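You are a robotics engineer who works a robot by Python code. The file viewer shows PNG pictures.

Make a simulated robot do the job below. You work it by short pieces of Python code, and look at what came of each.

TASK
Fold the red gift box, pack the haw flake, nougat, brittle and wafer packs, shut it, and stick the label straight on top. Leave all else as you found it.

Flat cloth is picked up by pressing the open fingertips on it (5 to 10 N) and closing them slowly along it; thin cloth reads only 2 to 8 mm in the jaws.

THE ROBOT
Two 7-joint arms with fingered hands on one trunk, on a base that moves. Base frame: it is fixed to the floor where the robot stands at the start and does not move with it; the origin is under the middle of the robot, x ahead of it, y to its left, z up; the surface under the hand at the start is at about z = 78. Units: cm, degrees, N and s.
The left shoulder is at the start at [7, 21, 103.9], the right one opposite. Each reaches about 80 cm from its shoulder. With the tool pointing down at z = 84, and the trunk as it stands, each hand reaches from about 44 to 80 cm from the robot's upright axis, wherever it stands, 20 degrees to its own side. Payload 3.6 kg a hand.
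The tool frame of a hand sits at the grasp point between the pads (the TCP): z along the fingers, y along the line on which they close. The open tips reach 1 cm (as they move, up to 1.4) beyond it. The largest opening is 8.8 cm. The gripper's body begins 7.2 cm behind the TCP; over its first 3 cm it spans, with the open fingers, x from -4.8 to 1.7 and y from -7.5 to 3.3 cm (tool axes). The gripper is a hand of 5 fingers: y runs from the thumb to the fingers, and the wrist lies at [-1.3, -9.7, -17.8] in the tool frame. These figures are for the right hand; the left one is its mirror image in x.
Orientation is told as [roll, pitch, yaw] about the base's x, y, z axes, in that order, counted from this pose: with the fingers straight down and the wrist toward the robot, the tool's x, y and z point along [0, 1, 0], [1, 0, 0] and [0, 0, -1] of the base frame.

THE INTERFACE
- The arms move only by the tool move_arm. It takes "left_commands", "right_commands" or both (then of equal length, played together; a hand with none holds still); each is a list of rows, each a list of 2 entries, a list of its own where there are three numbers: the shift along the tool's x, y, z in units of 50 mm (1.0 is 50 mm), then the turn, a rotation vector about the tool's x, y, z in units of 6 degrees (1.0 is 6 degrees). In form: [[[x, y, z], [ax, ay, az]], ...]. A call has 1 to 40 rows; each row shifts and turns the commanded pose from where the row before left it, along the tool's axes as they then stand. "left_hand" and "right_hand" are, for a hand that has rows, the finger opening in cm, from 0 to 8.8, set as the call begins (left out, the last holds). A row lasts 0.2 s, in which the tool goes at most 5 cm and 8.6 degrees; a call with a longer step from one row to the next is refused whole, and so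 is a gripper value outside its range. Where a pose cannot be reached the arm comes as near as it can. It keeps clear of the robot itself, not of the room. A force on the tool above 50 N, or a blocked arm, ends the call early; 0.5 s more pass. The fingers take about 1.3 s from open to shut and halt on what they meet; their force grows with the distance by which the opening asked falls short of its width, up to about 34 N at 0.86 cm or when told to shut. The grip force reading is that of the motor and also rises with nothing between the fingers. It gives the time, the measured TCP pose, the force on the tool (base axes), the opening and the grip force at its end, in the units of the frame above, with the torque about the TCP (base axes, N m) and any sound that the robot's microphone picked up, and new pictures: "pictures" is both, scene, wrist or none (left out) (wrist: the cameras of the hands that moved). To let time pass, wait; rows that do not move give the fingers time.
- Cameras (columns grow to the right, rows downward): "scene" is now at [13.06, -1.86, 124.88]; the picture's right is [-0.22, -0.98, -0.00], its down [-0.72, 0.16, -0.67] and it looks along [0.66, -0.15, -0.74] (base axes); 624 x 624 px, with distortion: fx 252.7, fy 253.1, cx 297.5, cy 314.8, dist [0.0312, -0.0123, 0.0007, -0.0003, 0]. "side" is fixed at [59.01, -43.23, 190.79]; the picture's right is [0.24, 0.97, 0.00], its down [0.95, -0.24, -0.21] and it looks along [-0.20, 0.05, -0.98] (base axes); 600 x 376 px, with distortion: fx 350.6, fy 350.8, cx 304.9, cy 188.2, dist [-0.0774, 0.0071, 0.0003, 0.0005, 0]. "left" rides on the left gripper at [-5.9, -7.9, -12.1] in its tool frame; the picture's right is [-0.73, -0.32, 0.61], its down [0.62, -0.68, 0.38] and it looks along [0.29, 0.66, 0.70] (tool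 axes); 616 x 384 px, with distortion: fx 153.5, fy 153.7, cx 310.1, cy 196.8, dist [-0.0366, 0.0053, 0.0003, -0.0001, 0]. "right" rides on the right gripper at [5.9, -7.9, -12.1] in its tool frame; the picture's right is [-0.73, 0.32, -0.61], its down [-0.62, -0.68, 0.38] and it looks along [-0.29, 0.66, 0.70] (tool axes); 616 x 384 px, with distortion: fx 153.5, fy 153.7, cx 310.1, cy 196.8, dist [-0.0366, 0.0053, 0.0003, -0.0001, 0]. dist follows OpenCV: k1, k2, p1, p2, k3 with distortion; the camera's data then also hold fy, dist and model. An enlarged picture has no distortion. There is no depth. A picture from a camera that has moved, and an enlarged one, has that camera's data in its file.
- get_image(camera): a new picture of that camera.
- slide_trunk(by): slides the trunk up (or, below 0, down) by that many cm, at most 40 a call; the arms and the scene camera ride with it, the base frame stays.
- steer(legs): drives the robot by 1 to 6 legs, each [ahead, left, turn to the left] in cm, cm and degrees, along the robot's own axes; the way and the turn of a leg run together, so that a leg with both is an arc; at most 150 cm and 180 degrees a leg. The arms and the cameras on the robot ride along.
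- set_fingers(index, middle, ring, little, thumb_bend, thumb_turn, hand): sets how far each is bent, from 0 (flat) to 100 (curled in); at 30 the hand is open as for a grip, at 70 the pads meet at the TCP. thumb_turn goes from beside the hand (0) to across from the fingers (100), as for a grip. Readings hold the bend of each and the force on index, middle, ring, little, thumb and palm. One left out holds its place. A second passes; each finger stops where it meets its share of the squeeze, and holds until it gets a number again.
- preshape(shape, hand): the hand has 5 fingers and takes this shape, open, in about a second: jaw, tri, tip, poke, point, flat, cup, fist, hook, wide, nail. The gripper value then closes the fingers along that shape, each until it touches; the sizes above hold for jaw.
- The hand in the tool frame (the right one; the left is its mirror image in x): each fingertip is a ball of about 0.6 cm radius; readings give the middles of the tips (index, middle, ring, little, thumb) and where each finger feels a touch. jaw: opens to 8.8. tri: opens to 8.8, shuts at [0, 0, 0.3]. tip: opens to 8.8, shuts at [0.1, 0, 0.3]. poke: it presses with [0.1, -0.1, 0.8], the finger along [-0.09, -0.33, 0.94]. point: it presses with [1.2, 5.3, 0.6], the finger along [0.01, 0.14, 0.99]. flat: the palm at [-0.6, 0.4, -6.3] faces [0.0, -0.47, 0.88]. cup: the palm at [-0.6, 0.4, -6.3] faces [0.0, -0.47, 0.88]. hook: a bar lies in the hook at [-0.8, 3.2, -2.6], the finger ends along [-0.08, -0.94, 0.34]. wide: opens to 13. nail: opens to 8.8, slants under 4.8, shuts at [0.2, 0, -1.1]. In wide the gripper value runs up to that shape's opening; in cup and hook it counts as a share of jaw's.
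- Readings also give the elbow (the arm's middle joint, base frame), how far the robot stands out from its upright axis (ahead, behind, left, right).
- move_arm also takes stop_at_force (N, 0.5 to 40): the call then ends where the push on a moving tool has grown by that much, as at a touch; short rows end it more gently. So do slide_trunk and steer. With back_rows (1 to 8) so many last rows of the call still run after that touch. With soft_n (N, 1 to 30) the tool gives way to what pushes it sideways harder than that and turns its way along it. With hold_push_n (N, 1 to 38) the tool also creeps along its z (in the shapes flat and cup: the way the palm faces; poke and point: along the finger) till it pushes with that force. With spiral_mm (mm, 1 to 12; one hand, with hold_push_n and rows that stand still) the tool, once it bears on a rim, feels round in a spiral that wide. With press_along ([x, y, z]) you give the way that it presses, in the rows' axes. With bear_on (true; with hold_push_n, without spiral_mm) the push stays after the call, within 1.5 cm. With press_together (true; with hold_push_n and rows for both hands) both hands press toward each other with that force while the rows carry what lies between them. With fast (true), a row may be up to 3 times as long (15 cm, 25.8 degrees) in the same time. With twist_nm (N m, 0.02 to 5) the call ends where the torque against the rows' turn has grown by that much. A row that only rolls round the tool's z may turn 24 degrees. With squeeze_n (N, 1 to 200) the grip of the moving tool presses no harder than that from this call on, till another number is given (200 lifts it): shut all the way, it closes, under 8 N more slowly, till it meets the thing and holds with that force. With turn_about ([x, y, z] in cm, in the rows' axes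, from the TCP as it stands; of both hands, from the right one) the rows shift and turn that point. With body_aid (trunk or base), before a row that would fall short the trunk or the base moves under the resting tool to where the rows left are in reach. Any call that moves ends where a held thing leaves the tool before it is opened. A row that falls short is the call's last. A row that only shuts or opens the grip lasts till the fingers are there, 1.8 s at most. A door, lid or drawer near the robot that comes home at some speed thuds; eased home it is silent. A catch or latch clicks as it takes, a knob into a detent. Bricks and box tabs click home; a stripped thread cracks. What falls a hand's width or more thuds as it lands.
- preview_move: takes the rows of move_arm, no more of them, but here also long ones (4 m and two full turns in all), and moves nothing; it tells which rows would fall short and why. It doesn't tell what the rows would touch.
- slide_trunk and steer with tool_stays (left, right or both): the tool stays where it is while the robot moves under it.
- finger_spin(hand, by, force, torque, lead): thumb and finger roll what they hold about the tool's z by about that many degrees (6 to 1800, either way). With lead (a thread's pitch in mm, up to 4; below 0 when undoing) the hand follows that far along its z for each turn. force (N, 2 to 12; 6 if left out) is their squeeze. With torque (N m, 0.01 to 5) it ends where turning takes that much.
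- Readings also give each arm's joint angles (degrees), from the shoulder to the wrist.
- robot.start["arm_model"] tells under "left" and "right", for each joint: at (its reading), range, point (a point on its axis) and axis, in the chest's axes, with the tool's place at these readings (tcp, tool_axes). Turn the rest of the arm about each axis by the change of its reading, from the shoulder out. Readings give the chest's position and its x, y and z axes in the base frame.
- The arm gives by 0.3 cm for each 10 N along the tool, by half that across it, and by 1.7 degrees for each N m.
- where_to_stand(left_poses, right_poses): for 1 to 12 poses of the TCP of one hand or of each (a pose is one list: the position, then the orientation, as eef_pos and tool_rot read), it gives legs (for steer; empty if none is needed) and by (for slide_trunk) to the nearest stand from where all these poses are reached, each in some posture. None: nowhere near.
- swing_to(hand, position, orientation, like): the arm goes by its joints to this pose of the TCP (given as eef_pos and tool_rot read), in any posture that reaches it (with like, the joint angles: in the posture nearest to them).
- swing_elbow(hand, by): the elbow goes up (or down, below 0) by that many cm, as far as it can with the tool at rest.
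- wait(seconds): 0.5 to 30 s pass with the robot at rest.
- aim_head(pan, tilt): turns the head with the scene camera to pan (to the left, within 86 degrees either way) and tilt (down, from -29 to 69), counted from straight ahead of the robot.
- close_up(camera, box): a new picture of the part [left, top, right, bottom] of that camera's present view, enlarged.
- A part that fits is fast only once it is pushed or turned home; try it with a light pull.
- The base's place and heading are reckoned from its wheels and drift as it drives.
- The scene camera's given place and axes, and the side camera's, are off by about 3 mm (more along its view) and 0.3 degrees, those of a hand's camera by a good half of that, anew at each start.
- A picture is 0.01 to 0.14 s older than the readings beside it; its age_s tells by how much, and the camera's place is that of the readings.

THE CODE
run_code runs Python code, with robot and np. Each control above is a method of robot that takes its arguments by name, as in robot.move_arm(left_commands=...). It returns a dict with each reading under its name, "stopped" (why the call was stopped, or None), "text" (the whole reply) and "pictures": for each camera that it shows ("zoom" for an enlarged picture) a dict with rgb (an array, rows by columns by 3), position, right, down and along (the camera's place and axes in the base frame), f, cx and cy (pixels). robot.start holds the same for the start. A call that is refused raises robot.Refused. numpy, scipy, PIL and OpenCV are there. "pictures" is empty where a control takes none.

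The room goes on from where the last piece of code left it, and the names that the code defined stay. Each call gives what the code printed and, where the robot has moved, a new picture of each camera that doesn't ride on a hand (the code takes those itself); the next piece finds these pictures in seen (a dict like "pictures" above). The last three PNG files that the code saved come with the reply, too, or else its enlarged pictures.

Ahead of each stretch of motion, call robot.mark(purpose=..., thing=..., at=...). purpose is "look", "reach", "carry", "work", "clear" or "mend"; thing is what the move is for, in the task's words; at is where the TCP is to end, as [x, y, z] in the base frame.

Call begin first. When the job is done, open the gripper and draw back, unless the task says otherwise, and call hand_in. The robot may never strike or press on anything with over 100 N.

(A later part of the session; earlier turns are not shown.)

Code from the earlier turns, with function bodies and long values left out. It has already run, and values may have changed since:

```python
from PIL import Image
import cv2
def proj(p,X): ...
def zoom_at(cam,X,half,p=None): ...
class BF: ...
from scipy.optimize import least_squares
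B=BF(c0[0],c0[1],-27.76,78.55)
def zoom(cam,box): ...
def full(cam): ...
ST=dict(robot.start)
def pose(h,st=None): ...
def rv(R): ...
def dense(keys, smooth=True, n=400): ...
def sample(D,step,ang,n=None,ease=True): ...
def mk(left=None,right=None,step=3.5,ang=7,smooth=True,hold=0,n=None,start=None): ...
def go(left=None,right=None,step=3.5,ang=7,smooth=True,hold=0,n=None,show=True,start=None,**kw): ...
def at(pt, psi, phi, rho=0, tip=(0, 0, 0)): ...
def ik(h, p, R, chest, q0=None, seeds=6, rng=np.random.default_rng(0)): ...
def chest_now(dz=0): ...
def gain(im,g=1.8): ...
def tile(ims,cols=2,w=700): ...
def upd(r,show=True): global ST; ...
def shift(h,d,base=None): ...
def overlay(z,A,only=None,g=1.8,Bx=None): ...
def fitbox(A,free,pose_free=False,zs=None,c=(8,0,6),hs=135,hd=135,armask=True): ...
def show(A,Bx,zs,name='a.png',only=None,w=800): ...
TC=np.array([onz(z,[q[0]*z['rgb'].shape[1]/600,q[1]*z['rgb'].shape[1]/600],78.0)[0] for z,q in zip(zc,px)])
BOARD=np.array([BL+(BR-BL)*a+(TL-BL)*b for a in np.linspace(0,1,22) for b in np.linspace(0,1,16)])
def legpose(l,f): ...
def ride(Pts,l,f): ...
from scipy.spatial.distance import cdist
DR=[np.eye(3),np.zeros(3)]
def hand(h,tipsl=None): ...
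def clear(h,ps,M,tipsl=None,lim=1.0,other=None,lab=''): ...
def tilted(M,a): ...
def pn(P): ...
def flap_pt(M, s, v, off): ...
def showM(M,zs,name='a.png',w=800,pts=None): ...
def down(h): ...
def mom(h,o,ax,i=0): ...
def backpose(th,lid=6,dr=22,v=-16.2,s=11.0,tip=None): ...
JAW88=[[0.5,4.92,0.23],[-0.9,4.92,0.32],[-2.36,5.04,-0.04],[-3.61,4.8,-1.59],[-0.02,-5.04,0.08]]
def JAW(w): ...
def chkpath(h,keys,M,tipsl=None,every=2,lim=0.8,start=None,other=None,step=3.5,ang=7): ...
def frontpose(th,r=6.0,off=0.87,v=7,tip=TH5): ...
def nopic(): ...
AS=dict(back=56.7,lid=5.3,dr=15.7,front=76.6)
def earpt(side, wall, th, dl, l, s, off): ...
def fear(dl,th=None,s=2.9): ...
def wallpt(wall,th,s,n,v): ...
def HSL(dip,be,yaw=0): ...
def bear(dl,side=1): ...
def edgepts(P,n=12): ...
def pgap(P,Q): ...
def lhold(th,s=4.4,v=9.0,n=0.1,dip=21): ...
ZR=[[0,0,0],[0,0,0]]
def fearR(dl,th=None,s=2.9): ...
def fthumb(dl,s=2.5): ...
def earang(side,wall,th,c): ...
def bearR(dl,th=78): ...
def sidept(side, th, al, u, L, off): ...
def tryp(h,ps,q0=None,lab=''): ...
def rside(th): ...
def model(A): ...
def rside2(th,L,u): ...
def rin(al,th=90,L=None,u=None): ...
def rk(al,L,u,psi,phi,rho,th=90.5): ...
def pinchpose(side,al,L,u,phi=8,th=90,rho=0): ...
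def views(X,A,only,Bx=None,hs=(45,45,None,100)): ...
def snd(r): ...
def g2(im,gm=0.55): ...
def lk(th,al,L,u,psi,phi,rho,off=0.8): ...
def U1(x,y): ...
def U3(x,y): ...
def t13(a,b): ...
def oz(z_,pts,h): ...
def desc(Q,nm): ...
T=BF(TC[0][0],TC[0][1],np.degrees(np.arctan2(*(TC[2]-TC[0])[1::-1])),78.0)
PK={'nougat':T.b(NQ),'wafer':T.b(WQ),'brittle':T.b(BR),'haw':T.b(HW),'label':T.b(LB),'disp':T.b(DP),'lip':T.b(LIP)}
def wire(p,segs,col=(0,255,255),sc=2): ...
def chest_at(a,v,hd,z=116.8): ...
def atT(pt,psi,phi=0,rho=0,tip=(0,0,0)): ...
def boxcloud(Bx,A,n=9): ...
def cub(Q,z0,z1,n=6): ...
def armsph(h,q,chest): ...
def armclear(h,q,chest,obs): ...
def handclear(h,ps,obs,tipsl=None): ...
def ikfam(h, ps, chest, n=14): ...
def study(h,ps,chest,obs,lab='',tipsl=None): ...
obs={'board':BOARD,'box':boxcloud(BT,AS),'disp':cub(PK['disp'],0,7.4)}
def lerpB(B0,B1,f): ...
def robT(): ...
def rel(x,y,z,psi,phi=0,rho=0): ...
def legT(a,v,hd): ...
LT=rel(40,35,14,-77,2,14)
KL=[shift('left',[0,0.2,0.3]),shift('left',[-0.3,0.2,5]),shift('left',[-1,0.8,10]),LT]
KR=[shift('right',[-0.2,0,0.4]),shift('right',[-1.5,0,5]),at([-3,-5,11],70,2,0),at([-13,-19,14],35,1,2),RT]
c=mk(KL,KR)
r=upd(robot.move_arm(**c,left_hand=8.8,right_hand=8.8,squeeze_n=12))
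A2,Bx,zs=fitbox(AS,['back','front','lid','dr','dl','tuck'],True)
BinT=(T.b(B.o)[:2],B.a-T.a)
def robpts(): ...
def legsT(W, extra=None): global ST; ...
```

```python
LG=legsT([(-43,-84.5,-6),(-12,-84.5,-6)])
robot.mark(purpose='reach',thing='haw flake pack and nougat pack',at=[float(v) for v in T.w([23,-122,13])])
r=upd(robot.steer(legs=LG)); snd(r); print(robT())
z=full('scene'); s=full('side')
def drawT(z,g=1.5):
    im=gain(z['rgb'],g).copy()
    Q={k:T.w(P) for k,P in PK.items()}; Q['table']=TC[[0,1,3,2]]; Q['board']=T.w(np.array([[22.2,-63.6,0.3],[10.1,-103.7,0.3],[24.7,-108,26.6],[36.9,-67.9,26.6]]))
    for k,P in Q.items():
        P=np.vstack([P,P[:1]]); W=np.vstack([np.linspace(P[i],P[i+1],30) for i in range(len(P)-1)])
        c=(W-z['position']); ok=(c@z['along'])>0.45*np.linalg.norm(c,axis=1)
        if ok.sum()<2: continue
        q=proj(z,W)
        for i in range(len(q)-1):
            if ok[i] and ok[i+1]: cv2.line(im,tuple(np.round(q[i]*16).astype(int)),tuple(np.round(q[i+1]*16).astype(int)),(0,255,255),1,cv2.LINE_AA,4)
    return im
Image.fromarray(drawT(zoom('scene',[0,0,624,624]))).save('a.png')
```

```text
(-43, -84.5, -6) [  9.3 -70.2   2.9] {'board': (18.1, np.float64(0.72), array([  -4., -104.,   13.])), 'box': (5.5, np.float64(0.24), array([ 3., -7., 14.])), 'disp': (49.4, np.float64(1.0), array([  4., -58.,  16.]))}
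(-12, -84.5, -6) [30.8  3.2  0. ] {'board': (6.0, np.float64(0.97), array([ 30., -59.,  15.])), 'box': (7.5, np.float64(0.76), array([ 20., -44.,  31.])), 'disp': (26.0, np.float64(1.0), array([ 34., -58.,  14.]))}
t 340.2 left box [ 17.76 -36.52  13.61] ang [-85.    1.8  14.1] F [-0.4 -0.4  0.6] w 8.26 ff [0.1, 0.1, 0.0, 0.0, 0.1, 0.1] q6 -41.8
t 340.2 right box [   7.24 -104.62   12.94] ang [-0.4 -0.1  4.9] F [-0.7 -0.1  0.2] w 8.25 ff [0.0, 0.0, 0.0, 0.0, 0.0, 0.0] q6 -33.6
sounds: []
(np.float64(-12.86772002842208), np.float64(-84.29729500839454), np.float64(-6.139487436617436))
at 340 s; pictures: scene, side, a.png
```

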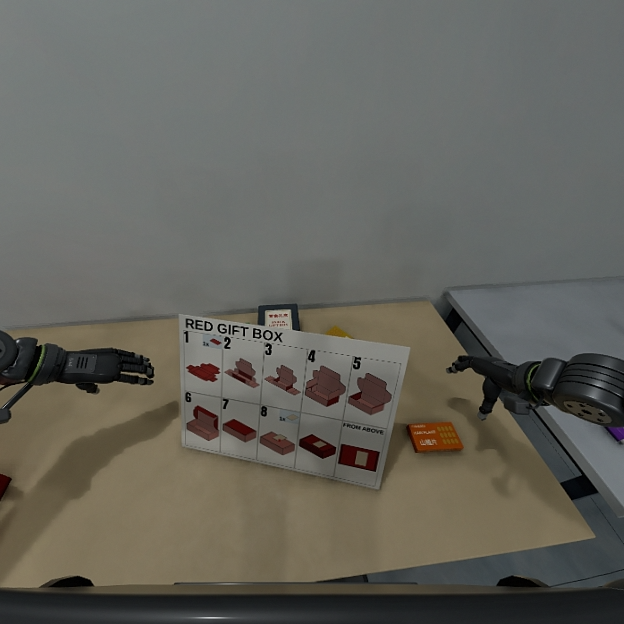

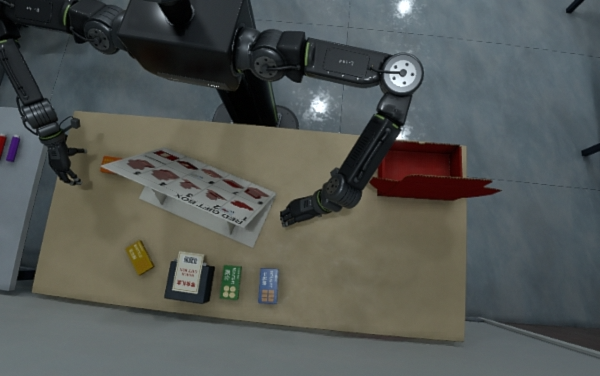

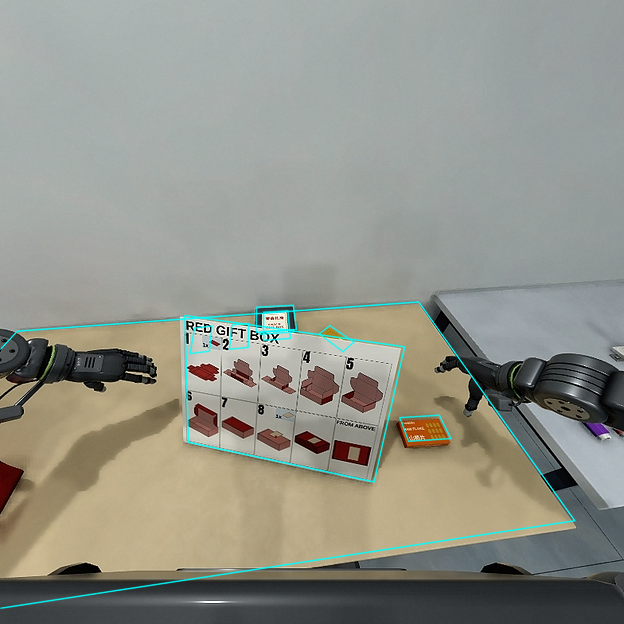

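```python
from scipy.ndimage import map_coordinates, gaussian_filter
TCT=T.b(TC); print(TCT.round(2))
BOARDT=T.b(BOARD); obsT={k:T.b(P) for k,P in obs.items()}
def apply_drift(Tn):
    global TC,BOARD
    Rr=Tn.R@T.R.T; t=Tn.o-Rr@T.o; DR[0]=Rr@DR[0]; DR[1]=Rr@DR[1]+t
    TC=TC@Rr.T+t; BOARD=BOARD@Rr.T+t
    for k in obs: obs[k]=obs[k]@Rr.T+t
    o=Rr@B.o+t; B.set(o[0],o[1],B.a+Tn.a-T.a); T.set(Tn.x,Tn.y,Tn.a)
def edgefit(zs,segs,F0,rng=10,chan=lambda im:im[...,0]-im[...,2],it=3,thr=2.0,verbose=True):
    # segs: list of (P0,P1,sign) in frame F0; fits the frame's x,y,yaw to picture edges
    F=BF(F0.x,F0.y,F0.a,F0.o[2]); G=[gaussian_filter(chan(z['rgb'].astype(float)),1.0) for z in zs]
    for k in range(it):
        rows=[]
        for zi,(z,g) in enumerate(zip(zs,G)):
            for P0,P1 in segs:
                P0=np.array(P0,float);P1=np.array(P1,float); d=(P1-P0)/np.linalg.norm(P1-P0)
                for X in np.linspace(P0,P1,max(6,int(np.linalg.norm(P1-P0)/1.0)))[1:-1]:
                    W=F.w(X); c=W-z['position']
                    if c@z['along']<0.5*np.linalg.norm(c): continue
                    q=proj(z,np.array([W,F.w(X+d*0.2)])); t=q[1]-q[0]; t/=np.linalg.norm(t); n=np.array([-t[1],t[0]])
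                    if min(q[0])<rng+2 or q[0][0]>g.shape[1]-rng-3 or q[0][1]>g.shape[0]-rng-3: continue
                    s=np.arange(-rng,rng+.01,0.25); pr=map_coordinates(g,[q[0][1]+s*n[1],q[0][0]+s*n[0]],order=1); gr=np.abs(np.gradient(pr,s)); i=gr.argmax()
                    if gr[i]>thr and 2<i<len(s)-3: rows.append((zi,X,n,q[0]@n+s[i]))
        def f(x):
            o=F.w([x[0],x[1],0]); Fn=BF(o[0],o[1],F.a+x[2],F.o[2])
            return np.array([proj(zs[zi],Fn.w(X))[0]@n-m for zi,X,n,m in rows])
        s=least_squares(f,[0,0,0],loss='cauchy',f_scale=0.7); x=s.x; o=F.w([x[0],x[1],0]); F=BF(o[0],o[1],F.a+x[2],F.o[2]); rng=max(4,rng//2)
    if verbose: print('n',len(rows),'med res',np.median(np.abs(s.fun)).round(2),'shift',F0.b(F.o)[:2].round(2),'yaw',round(F.a-F0.a,2))
    return F
z=full('scene')
Q=TCT[[0,1,3,2]]; TSEG=[(Q[i],Q[(i+1)%4]) for i in range(4)]
Tn=edgefit([z],TSEG,T)
zz=[zoom_at('scene',T.w([19,-118.8,1]),55),zoom_at('right',T.w([19,-118.8,1]),100)]
for nm in('haw',):
    print(nm,'in T by new fit',T.b(Tn.w(PK[nm].mean(0))).round(2),PK[nm].mean(0).round(2))
T0=BF(T.x,T.y,T.a,78.0)
a=[drawT(q) for q in zz]; T.set(Tn.x,Tn.y,Tn.a); b=[drawT(q) for q in zz]; T.set(T0.x,T0.y,T0.a)
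tile(a+b,w=700).save('a.png')
```

```text
[[   0.      0.     -0.  ]
 [  -0.06 -139.96    0.  ]
 [  63.91    0.      0.  ]
 [  63.85 -140.      0.  ]]
n 239 med res 0.25 shift [-0.42  0.6 ] yaw -0.26
haw in T by new fit [  18.06 -118.25    1.72] [  19.02 -118.76    1.72]
at 340 s; pictures: a.png
```

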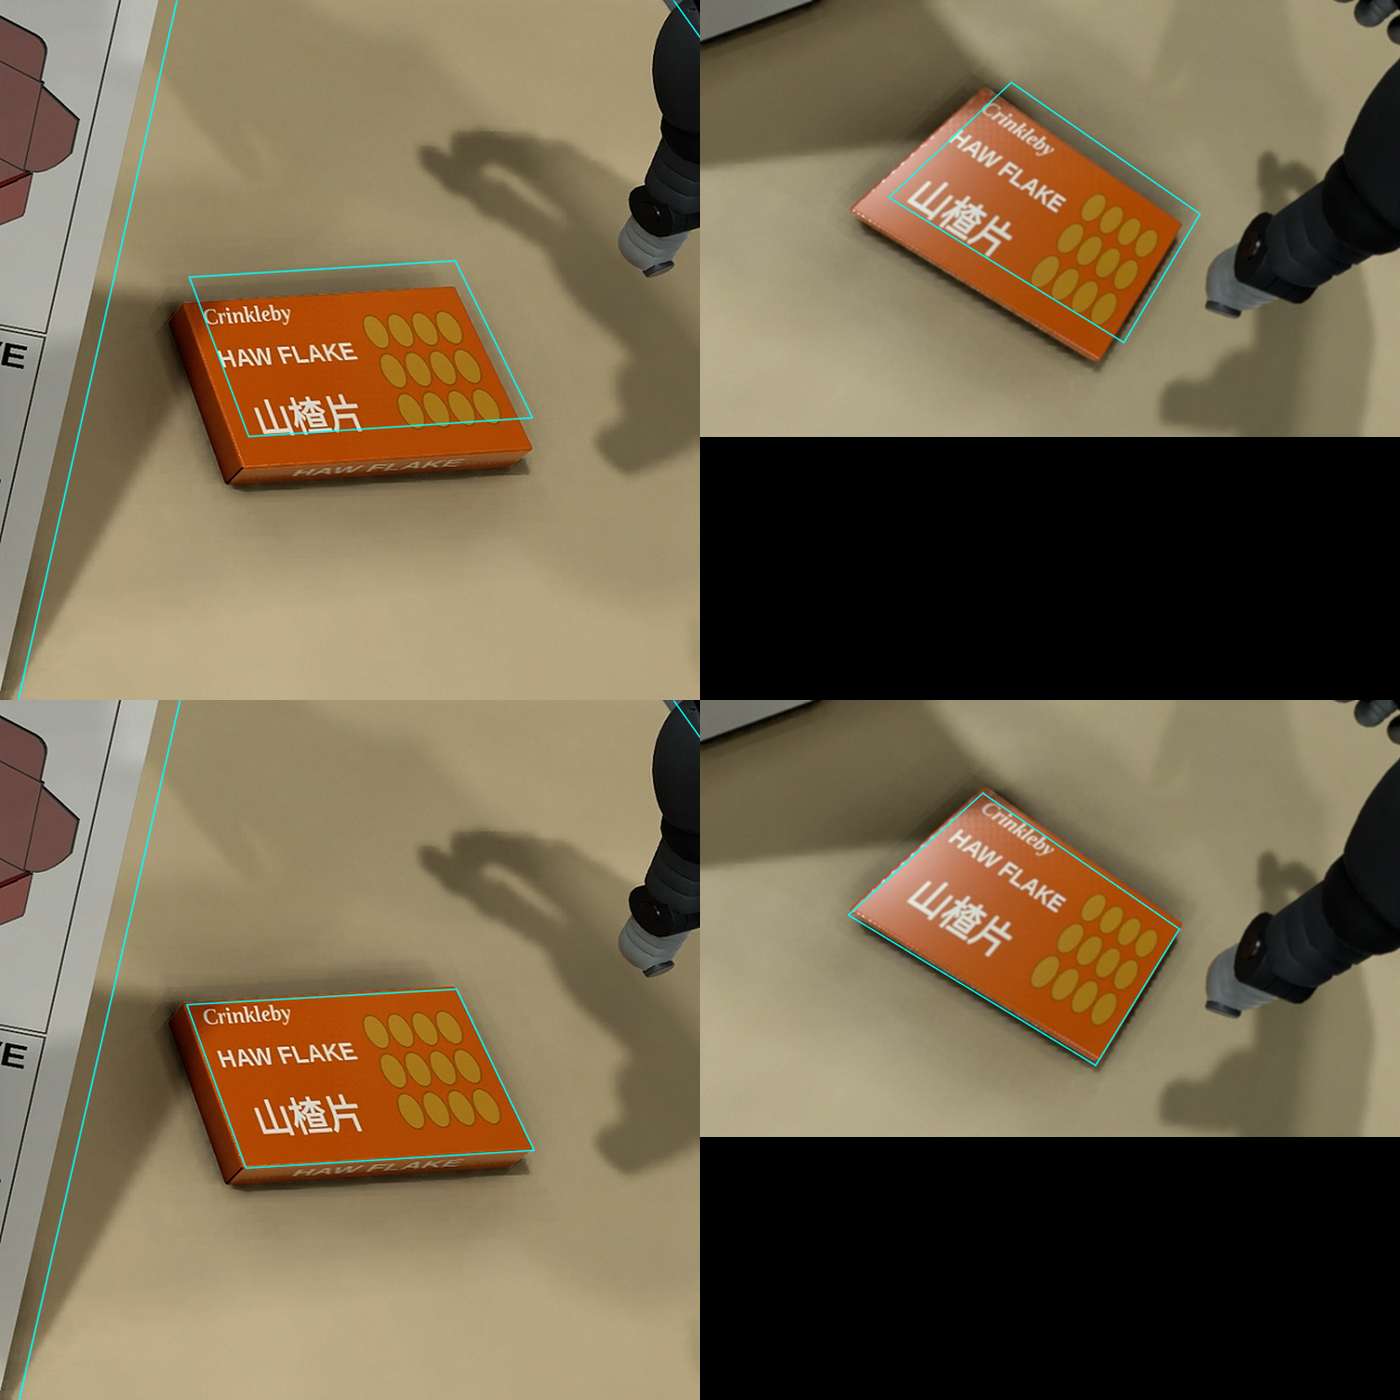

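```python
apply_drift(Tn); print(robT())
def pkc(nm):
    P=PK[nm]; c=P.mean(0); e=[P[1]-P[0],P[2]-P[1]]; l=e[np.argmax([np.linalg.norm(x) for x in e])]; l2=(P[2]-P[1])+(P[3]-P[0]) if np.linalg.norm(e[1])>np.linalg.norm(e[0]) else (P[1]-P[0])+(P[2]-P[3])
    return c,np.degrees(np.arctan2(l2[1],l2[0]))
for k in('haw','nougat','wafer','brittle'): print(k,pkc(k))
def chkT(h,keys,tipsl=JAW88,extra={},start=None,q0=None,ch=None):
    P=sample(dense([start or pose(h)]+keys),3.5,7); w={}; q=q0 if q0 is not None else ST[h+'_joint angles']; ch=ch or chest_now(); mm=99;ee=0
    O={**obs,**extra}
    for j,ps in enumerate(P):
        for k,v in handclear(h,ps,O,tipsl).items():
            if v[0]<w.get(k,(99,))[0]: w[k]=v+(j+1,)
        q,e,m=ik(h,*ps,ch,q,seeds=1); mm=min(mm,m); ee=max(ee,e)
        for k,v in armclear(h,q,ch,obs).items():
            if v<w.get('arm-'+k,(8,))[0]: w['arm-'+k]=(v,j+1)
    print(h,len(P),'rows e%.2f m%.0f'%(ee,mm),q.round(0),w)
GR=atT([19.0,-118.3,1.45],-2.6,0,-5); GL=atT([52.0,-62.25,1.4],-87,0,15)
KR=[atT([19.6,-118.9,7],-3,0,-3),atT([19.0,-118.3,3.5],-2.6,0,-5),GR]
KL=[atT([44,-58,9.5],-86,1,15),atT([51.3,-62.0,4.5],-87,0,15),GL]
ex={k:cub(PK[k],0,1.7) for k in('haw','nougat','wafer')}
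chkT('right',KR,extra=ex); chkT('left',KL,extra=ex)
zz=[zoom_at('left',T.w([52,-66,1]),80),zoom_at('side',T.w([45,-66,1]),60)]
tile([drawT(q) for q in zz],w=800).save('a.png')
```

```text
(np.float64(-12.06218844291262), np.float64(-84.94951704791566), np.float64(-5.88177360842392))
haw (array([  19.02, -118.76,    1.72]), np.float64(87.35049633235623))
nougat (array([ 52.41, -62.24,   1.67]), np.float64(3.056562592986889))
wafer (array([ 52.56, -74.06,   1.67]), np.float64(-0.0786929042787589))
brittle (array([  48.33, -104.44,    1.72]), np.float64(37.368967832772334))
right 5 rows e0.00 m3 [ 19.  84. -65. 136.   7. -54.  77.] {'table': (0.5, 'index3', 5), 'haw': (1.5, 'index3', 5), 'board': (6.8, 'cam', 5)}
left 9 rows e0.00 m25 [ 59.  42. -70.  53. 111. -56. -94.] {'board': (5.5, 'index2', 1), 'table': (0.3, 'index3', 9), 'arm-box': (6.0, 6), 'nougat': (1.4, 'thumb3', 9), 'wafer': (3.2, 'index2', 9)}
at 340 s; pictures: a.png
```

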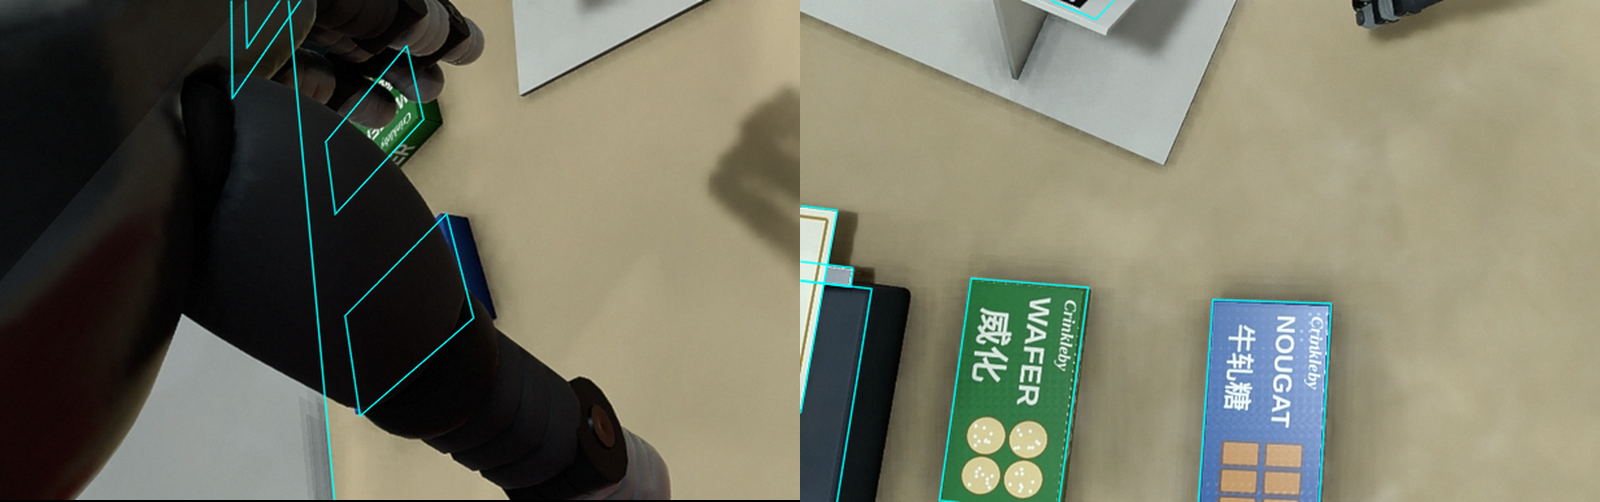

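```python
r=robot.preview_move(**mk(KL,KR)); print(r['text'].split('\n')[0])
if 'every row' in r['text']:
    robot.mark(purpose='reach',thing='haw flake pack and nougat pack',at=[float(v) for v in GR[0]])
    go(left=KL,right=KR,step=3.0)
    for h,G in(('left',GL),('right',GR)): print(h,T.b(pose(h)[0]).round(2),T.b(G[0]).round(2))
    zz=[zoom_at('left',GL[0],110),zoom_at('right',GR[0],110)]
    tile([drawT(q) for q in zz],w=800).save('a.png')
    print(T.b(ST['left_elbow']),ST['chest position'])
```

```text
every row is in reach
t 342.8 left box [ 38.65 -45.74   1.05] ang [-88.6  -0.1  15. ] F [0.1 0.  0. ] w 8.26 ff [0.1, 0.0, 0.0, 0.0, 0.0, 0.0] q6 -64.3
t 342.8 right box [   3.84 -100.82    1.11] ang [-4.8 -0.3 -5.1] F [-0.6  0.4  0.3] w 8.25 ff [0.0, 0.1, 0.1, 0.1, 0.0, 0.0] q6 -54.2
left [ 51.93 -62.34   1.28] [ 52.   -62.25   1.4 ]
right [  18.86 -118.48    1.34] [  19.   -118.3     1.45]
[ 19.15 -49.43  23.57] [-5.29, -55.13, 116.74]
at 343 s; pictures: scene, side, a.png
```

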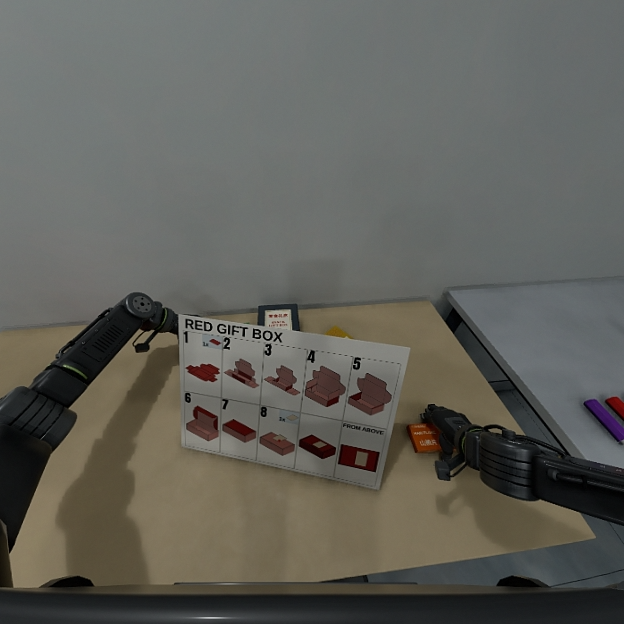

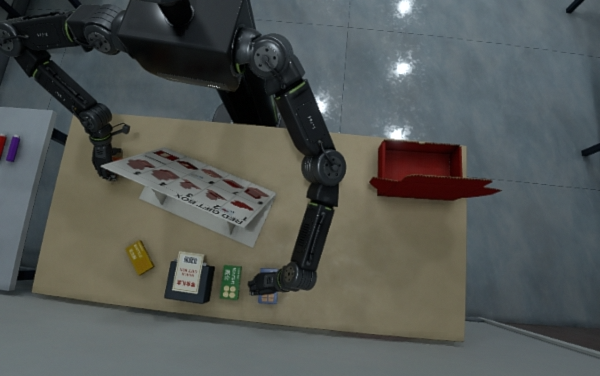

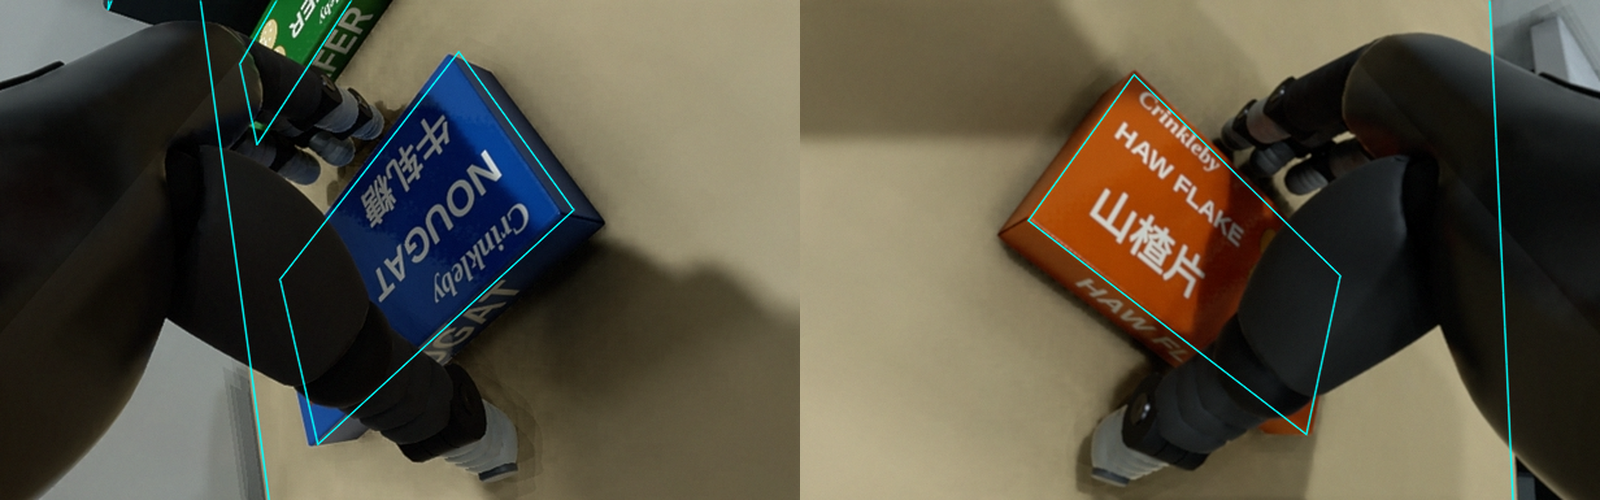

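```python
r=go(left=[shift('left',[0,0,0.1])],right=[shift('right',[0,0,0.08])],hold=4,left_hand=0,right_hand=0,squeeze_n=10)
print(ST['left_touch'],ST['right_touch'],ST['left_gripper_force'],ST['right_gripper_force'])
zz=[zoom_at('left',GL[0],110),zoom_at('right',GR[0],110)]
tile([drawT(q) for q in zz],w=800).save('a.png')
```

```text
t 344.5 left box [ 38.82 -45.71   1.18] ang [-88.6  -0.1  15.1] F [ 0.3 -0.7  0.4] w 5.83 ff [1.1, 3.8, 1.1, 0.0, 6.3, 0.1] q6 -64.4
t 344.5 right box [   3.78 -100.7     1.21] ang [-4.8 -0.3 -5.1] F [ 0.2 -0.3 -0.1] w 5.08 ff [3.3, 2.3, 1.4, 0.0, 7.0, 0.0] q6 -54.2
[[-0.7, 3.53, -0.6], [1.04, 3.36, 0.32], [2.2, 3.29, 0.19], None, [-0.09, -2.17, 0.17]] [[0.59, 3.1, 0.34], [-0.96, 3.16, 0.27], [-2.29, 2.95, -0.03], None, [0.01, -2.37, 0.21]] 9.9 10.3
at 344 s; pictures: scene, side, a.png
```

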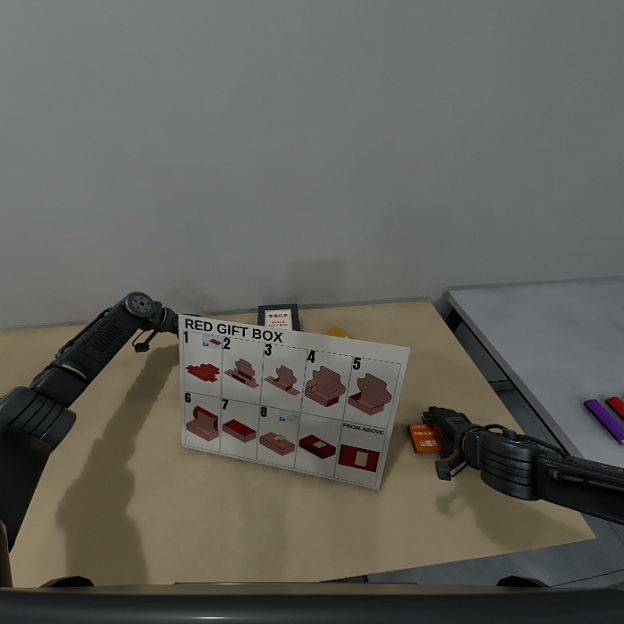

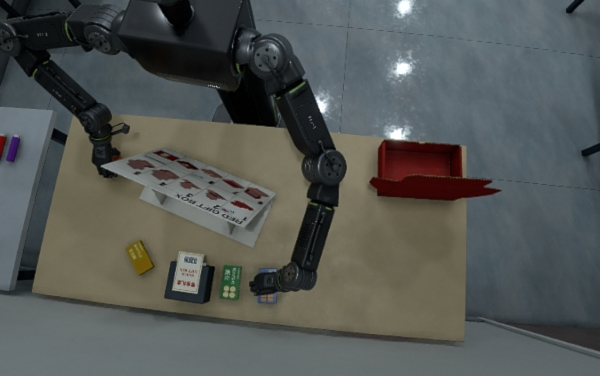

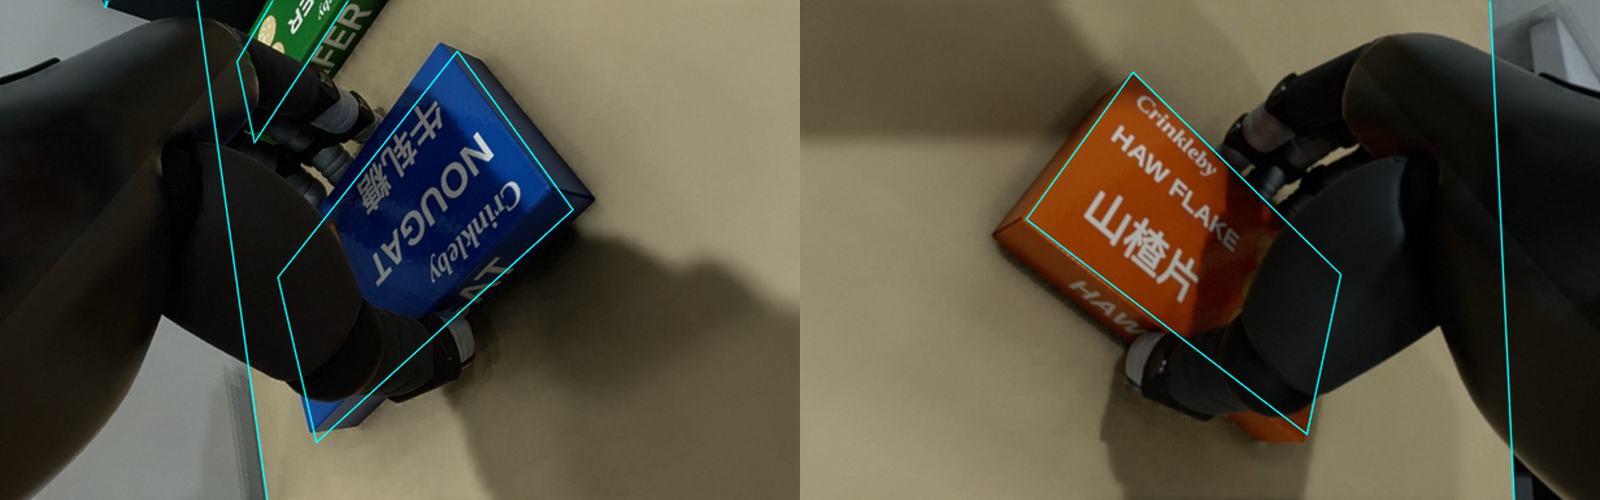

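```python
def packin(h,nm,dy):
    # pack corners (top and bottom) in the tool frame, shifted so that its middle lies at tool y=dy
    p,R=pose(h); P=T.w(np.vstack([PK[nm],PK[nm]*[1,1,0]])); Q=(P-p)@R; Q[:,1]+=dy-Q[:,1].mean(); return Q
HP={'left':packin('left','nougat',0.55),'right':packin('right','haw',0.37)}
print({h:HP[h].mean(0).round(2) for h in HP})
LT=rel(40,35,14,-80,0,15); RT=rel(41,-34,13,8,0,-5)
KL=[shift('left',[0,0,2]),atT([50,-61,6],-86.5,0,15),atT([42,-57,11],-86,0,15),LT]
KR=[shift('right',[0,0,2]),atT([20,-119.3,7],-2,0,-5),RT]
chkT('left',KL,JAW(5.6)); chkT('right',KR,JAW(5.4))
r=robot.preview_move(**mk(KL,KR)); print(r['text'].split('\n')[0])
M=model(AS)
for S2 in[(-39,-18,2),(-36,-18,2),(-36,-26,2)]:
    ch=chest_at(*S2)
    for h,ps in(('right',at([-0.3,-5.6,1.5],90,0,-5)),('right',at([-0.8,-5.6,11],90,0,-5)),('left',at([-0.3,5.6,1.5],-90,0,15)),('left',at([-0.8,5.6,11],-90,0,15))):
        q,e,m=ik(h,*ps,ch,ST[h+'_joint angles']); print(S2,h,q.round(0),'e%.2f m%.0f'%(e,m),armclear(h,q,ch,{'box':obs['box']}))
for h,ps in(('right',at([-0.3,-5.6,1.5],90,0,-5)),('right',at([-0.8,-5.6,6],90,0,-5)),('left',at([-0.3,5.6,1.5],-90,0,15))): clear(h,ps,M,JAW(7),lim=3,lab=h)
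```

```text
{'left': array([0.14, 0.55, 0.64]), 'right': array([-0.34,  0.37,  0.61])}
left 9 rows e0.00 m25 [ 63.  94. -78. 115. 118. -48. -79.] {'table': (1.8, 'index3', 1), 'arm-box': (6.2, 3), 'board': (6.5, 'index1', 8)}
right 6 rows e0.00 m4 [ 25.  93. -44. 133.  47. -49.  48.] {'board': (7.2, 'cam', 1), 'table': (1.6, 'index3', 1)}
every row is in reach
(-39, -18, 2) right [ 62.  37. -84.  86.  94. -48. -53.] e0.00 m33 {'box': 2.6, 'table': 14.1}
(-39, -18, 2) right [ 76.  41. -89.  96. 100. -51. -45.] e0.00 m30 {'box': 5.1, 'table': 23.6}
(-39, -18, 2) left [ 57.  35. -80.  92.  76. -44. -44.] e0.00 m37 {'box': 6.3, 'table': 13.7}
(-39, -18, 2) left [ 73.  39. -86. 103.  82. -47. -35.] e0.00 m34 {'box': 8.0, 'table': 23.2}
(-36, -18, 2) right [ 60.  40. -84.  94.  89. -47. -47.] e0.00 m34 {'box': 2.6, 'table': 14.1}
(-36, -18, 2) right [ 75.  45. -89. 104.  96. -50. -39.] e0.00 m31 {'box': 5.1, 'table': 23.6}
(-36, -18, 2) left [ 55.  38. -80. 100.  70. -44. -38.] e0.00 m37 {'box': 6.3, 'table': 13.7}
(-36, -18, 2) left [ 72.  42. -86. 110.  77. -47. -29.] e0.00 m34 {'box': 8.0, 'table': 23.2}
(-36, -26, 2) right [ 61.  28. -85.  89.  82. -47. -37.] e0.00 m34 {'box': 2.6, 'table': 14.1}
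(-36, -26, 2) right [ 76.  32. -90.  99.  89. -49. -28.] e0.00 m32 {'box': 5.1, 'table': 23.6}
(-36, -26, 2) left [ 50.  49. -73. 101.  80. -45. -53.] e0.00 m36 {'box': 6.3, 'table': 13.7}
(-36, -26, 2) left [ 69.  55. -83. 111.  88. -47. -44.] e0.00 m33 {'box': 8.0, 'table': 23.2}
right index3-floor 0.2, middle3-floor 0.2, thumb3-floor 0.3, index3-table 0.5, middle3-table 0.6, thumb3-table 0.7, ring3-floor 0.7, ring3-table 1.1, index2-floor 1.2
right thumb2-ir 1.3, thumb3-ir 1.3, thumb3-efr 1.8, thumb2-or 1.9, thumb2-efr 2.0, thumb3-or 2.0, thumb3-ebr 2.3, thumb2-ebr 2.5, thumb1-ir 2.9
left index3-floor 0.1, thumb3-floor 0.4, middle3-floor 0.4, index3-table 0.5, thumb3-table 0.7, middle3-table 0.7, index2-floor 1.1, ring3-floor 1.1, thumb2-il 1.3
at 344 s; pictures: scene, side
```

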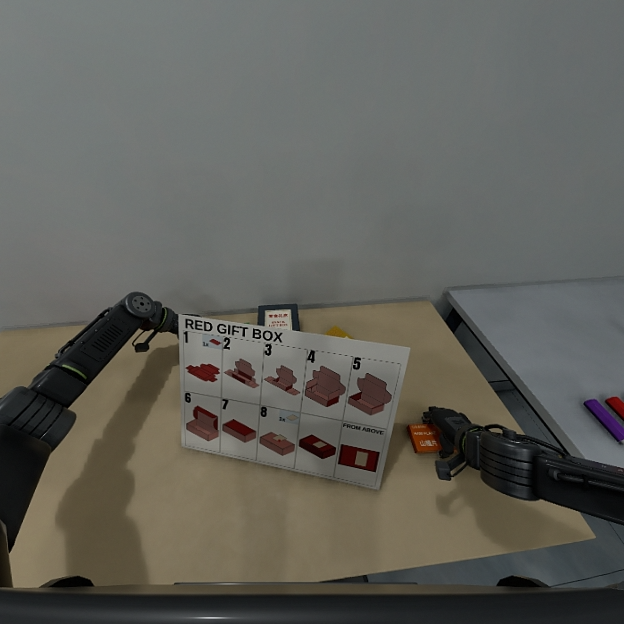

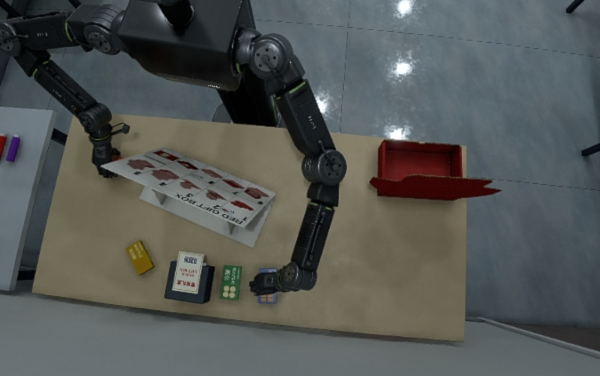

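```python
robot.mark(purpose='carry',thing='haw flake pack and nougat pack',at=[float(v) for v in B.w([-0.3,-5.5,1.5])])
r=go(left=KL,right=KR,step=3.5); snd(r)
def heldpts():
    X=[]
    for h in HP:
        if HP[h] is not None: p,R=pose(h); X.append(HP[h]@R.T+p)
    return np.vstack(X) if X else None
LG=legsT([(-41,-84,-5),(-39,-28,4)],heldpts())
zz=[zoom_at('left',pose('left')[0],110),zoom_at('right',pose('right')[0],110)]
def drawH(z,h):
    im=gain(z['rgb'],1.5).copy(); p,R=pose(h); W=HP[h]@R.T+p; q=proj(z,W)
    for i,j in[(0,1),(1,2),(2,3),(3,0),(0,4),(1,5),(2,6),(3,7)]: cv2.line(im,tuple(np.round(q[i]*16).astype(int)),tuple(np.round(q[j]*16).astype(int)),(0,255,255),1,cv2.LINE_AA,4)
    return im
tile([drawH(z,h) for z,h in zip(zz,('left','right'))],w=800).save('a.png')
```

```text
t 347.0 left box [ 18.15 -36.74  14.1 ] ang [-88.1   0.2  14.9] F [-0.1 -0.1  0. ] w 5.56 ff [0.6, 5.3, 1.8, 0.0, 7.8, 0.1] q6 -44.1
t 347.0 right box [  10.28 -105.52   12.9 ] ang [ 0.5  0.5 -4.8] F [-1.2  0.9 -0.3] w 5.04 ff [4.7, 3.4, 1.3, 0.1, 9.3, 0.0] q6 -47.8
sounds: []
(-41, -84, -5) [-28.9  -1.8   0.9] {'board': (6.4, np.float64(0.0), array([ 31., -58.,  15.])), 'box': (8.2, np.float64(0.28), array([ 19., -44.,  32.])), 'disp': (26.0, np.float64(0.0), array([ 37., -57.,  13.]))}
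(-39, -28, 4) [ 1.5 56.1  9. ] {'board': (10.7, np.float64(0.38), array([   5., -103.,   12.])), 'box': (4.9, np.float64(0.31), array([  7., -30.,  13.])), 'disp': (40.3, np.float64(0.76), array([  8., -76.,  14.]))}
at 347 s; pictures: scene, side, a.png
```

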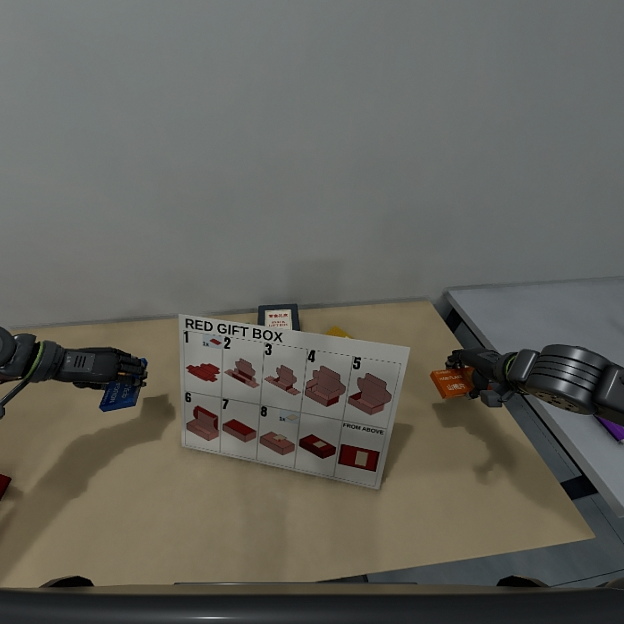

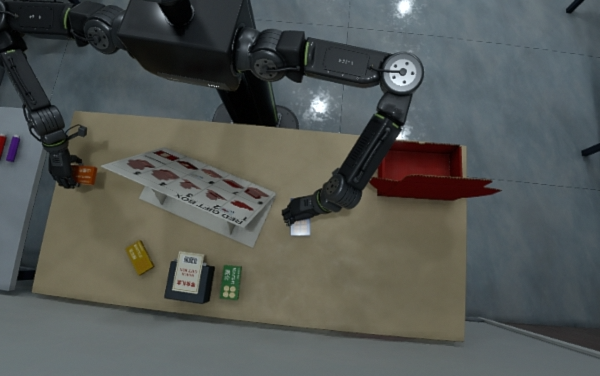

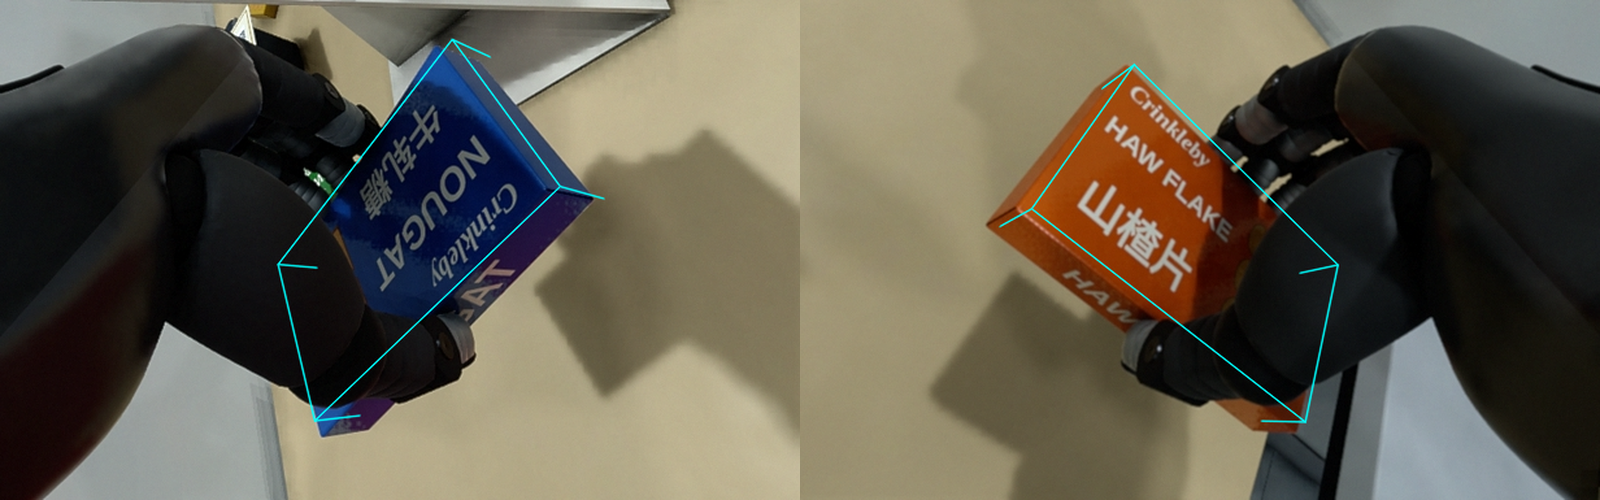

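```python
r=upd(robot.steer(legs=LG)); snd(r)
z=full('scene'); Tn=edgefit([z],TSEG,T); apply_drift(Tn); print(robT())
A2,Bx,zs=fitbox(AS,['lid'],True); 
tile([overlay(q,A2,Bx=B) for q in zs]+[drawH(zoom_at(h,pose(h)[0],110),h) for h in('left','right')],w=800).save('a.png')
```

```text
t 352.2 left box [-11.45  27.16  14.06] ang [-78.9   0.2  14.8] F [ 0.2 -0.2 -0.8] w 5.5 ff [0.3, 6.0, 1.5, 0.0, 7.6, 0.0] q6 -44.1
t 352.2 right box [ -8.24 -42.05  12.94] ang [ 9.6  0.4 -4.7] F [ 0.1  0.3 -0.3] w 4.98 ff [5.2, 3.0, 1.7, 0.0, 9.9, 0.0] q6 -47.9
sounds: []
n 178 med res 0.26 shift [-0.65 -1.09] yaw -0.14
(np.float64(-37.42857354979785), np.float64(-27.624651459466826), np.float64(3.462924681322619))
{'lid': 3.0} pose shift [ 0.05 -0.01  0.19]
at 352 s; pictures: scene, side, a.png
```

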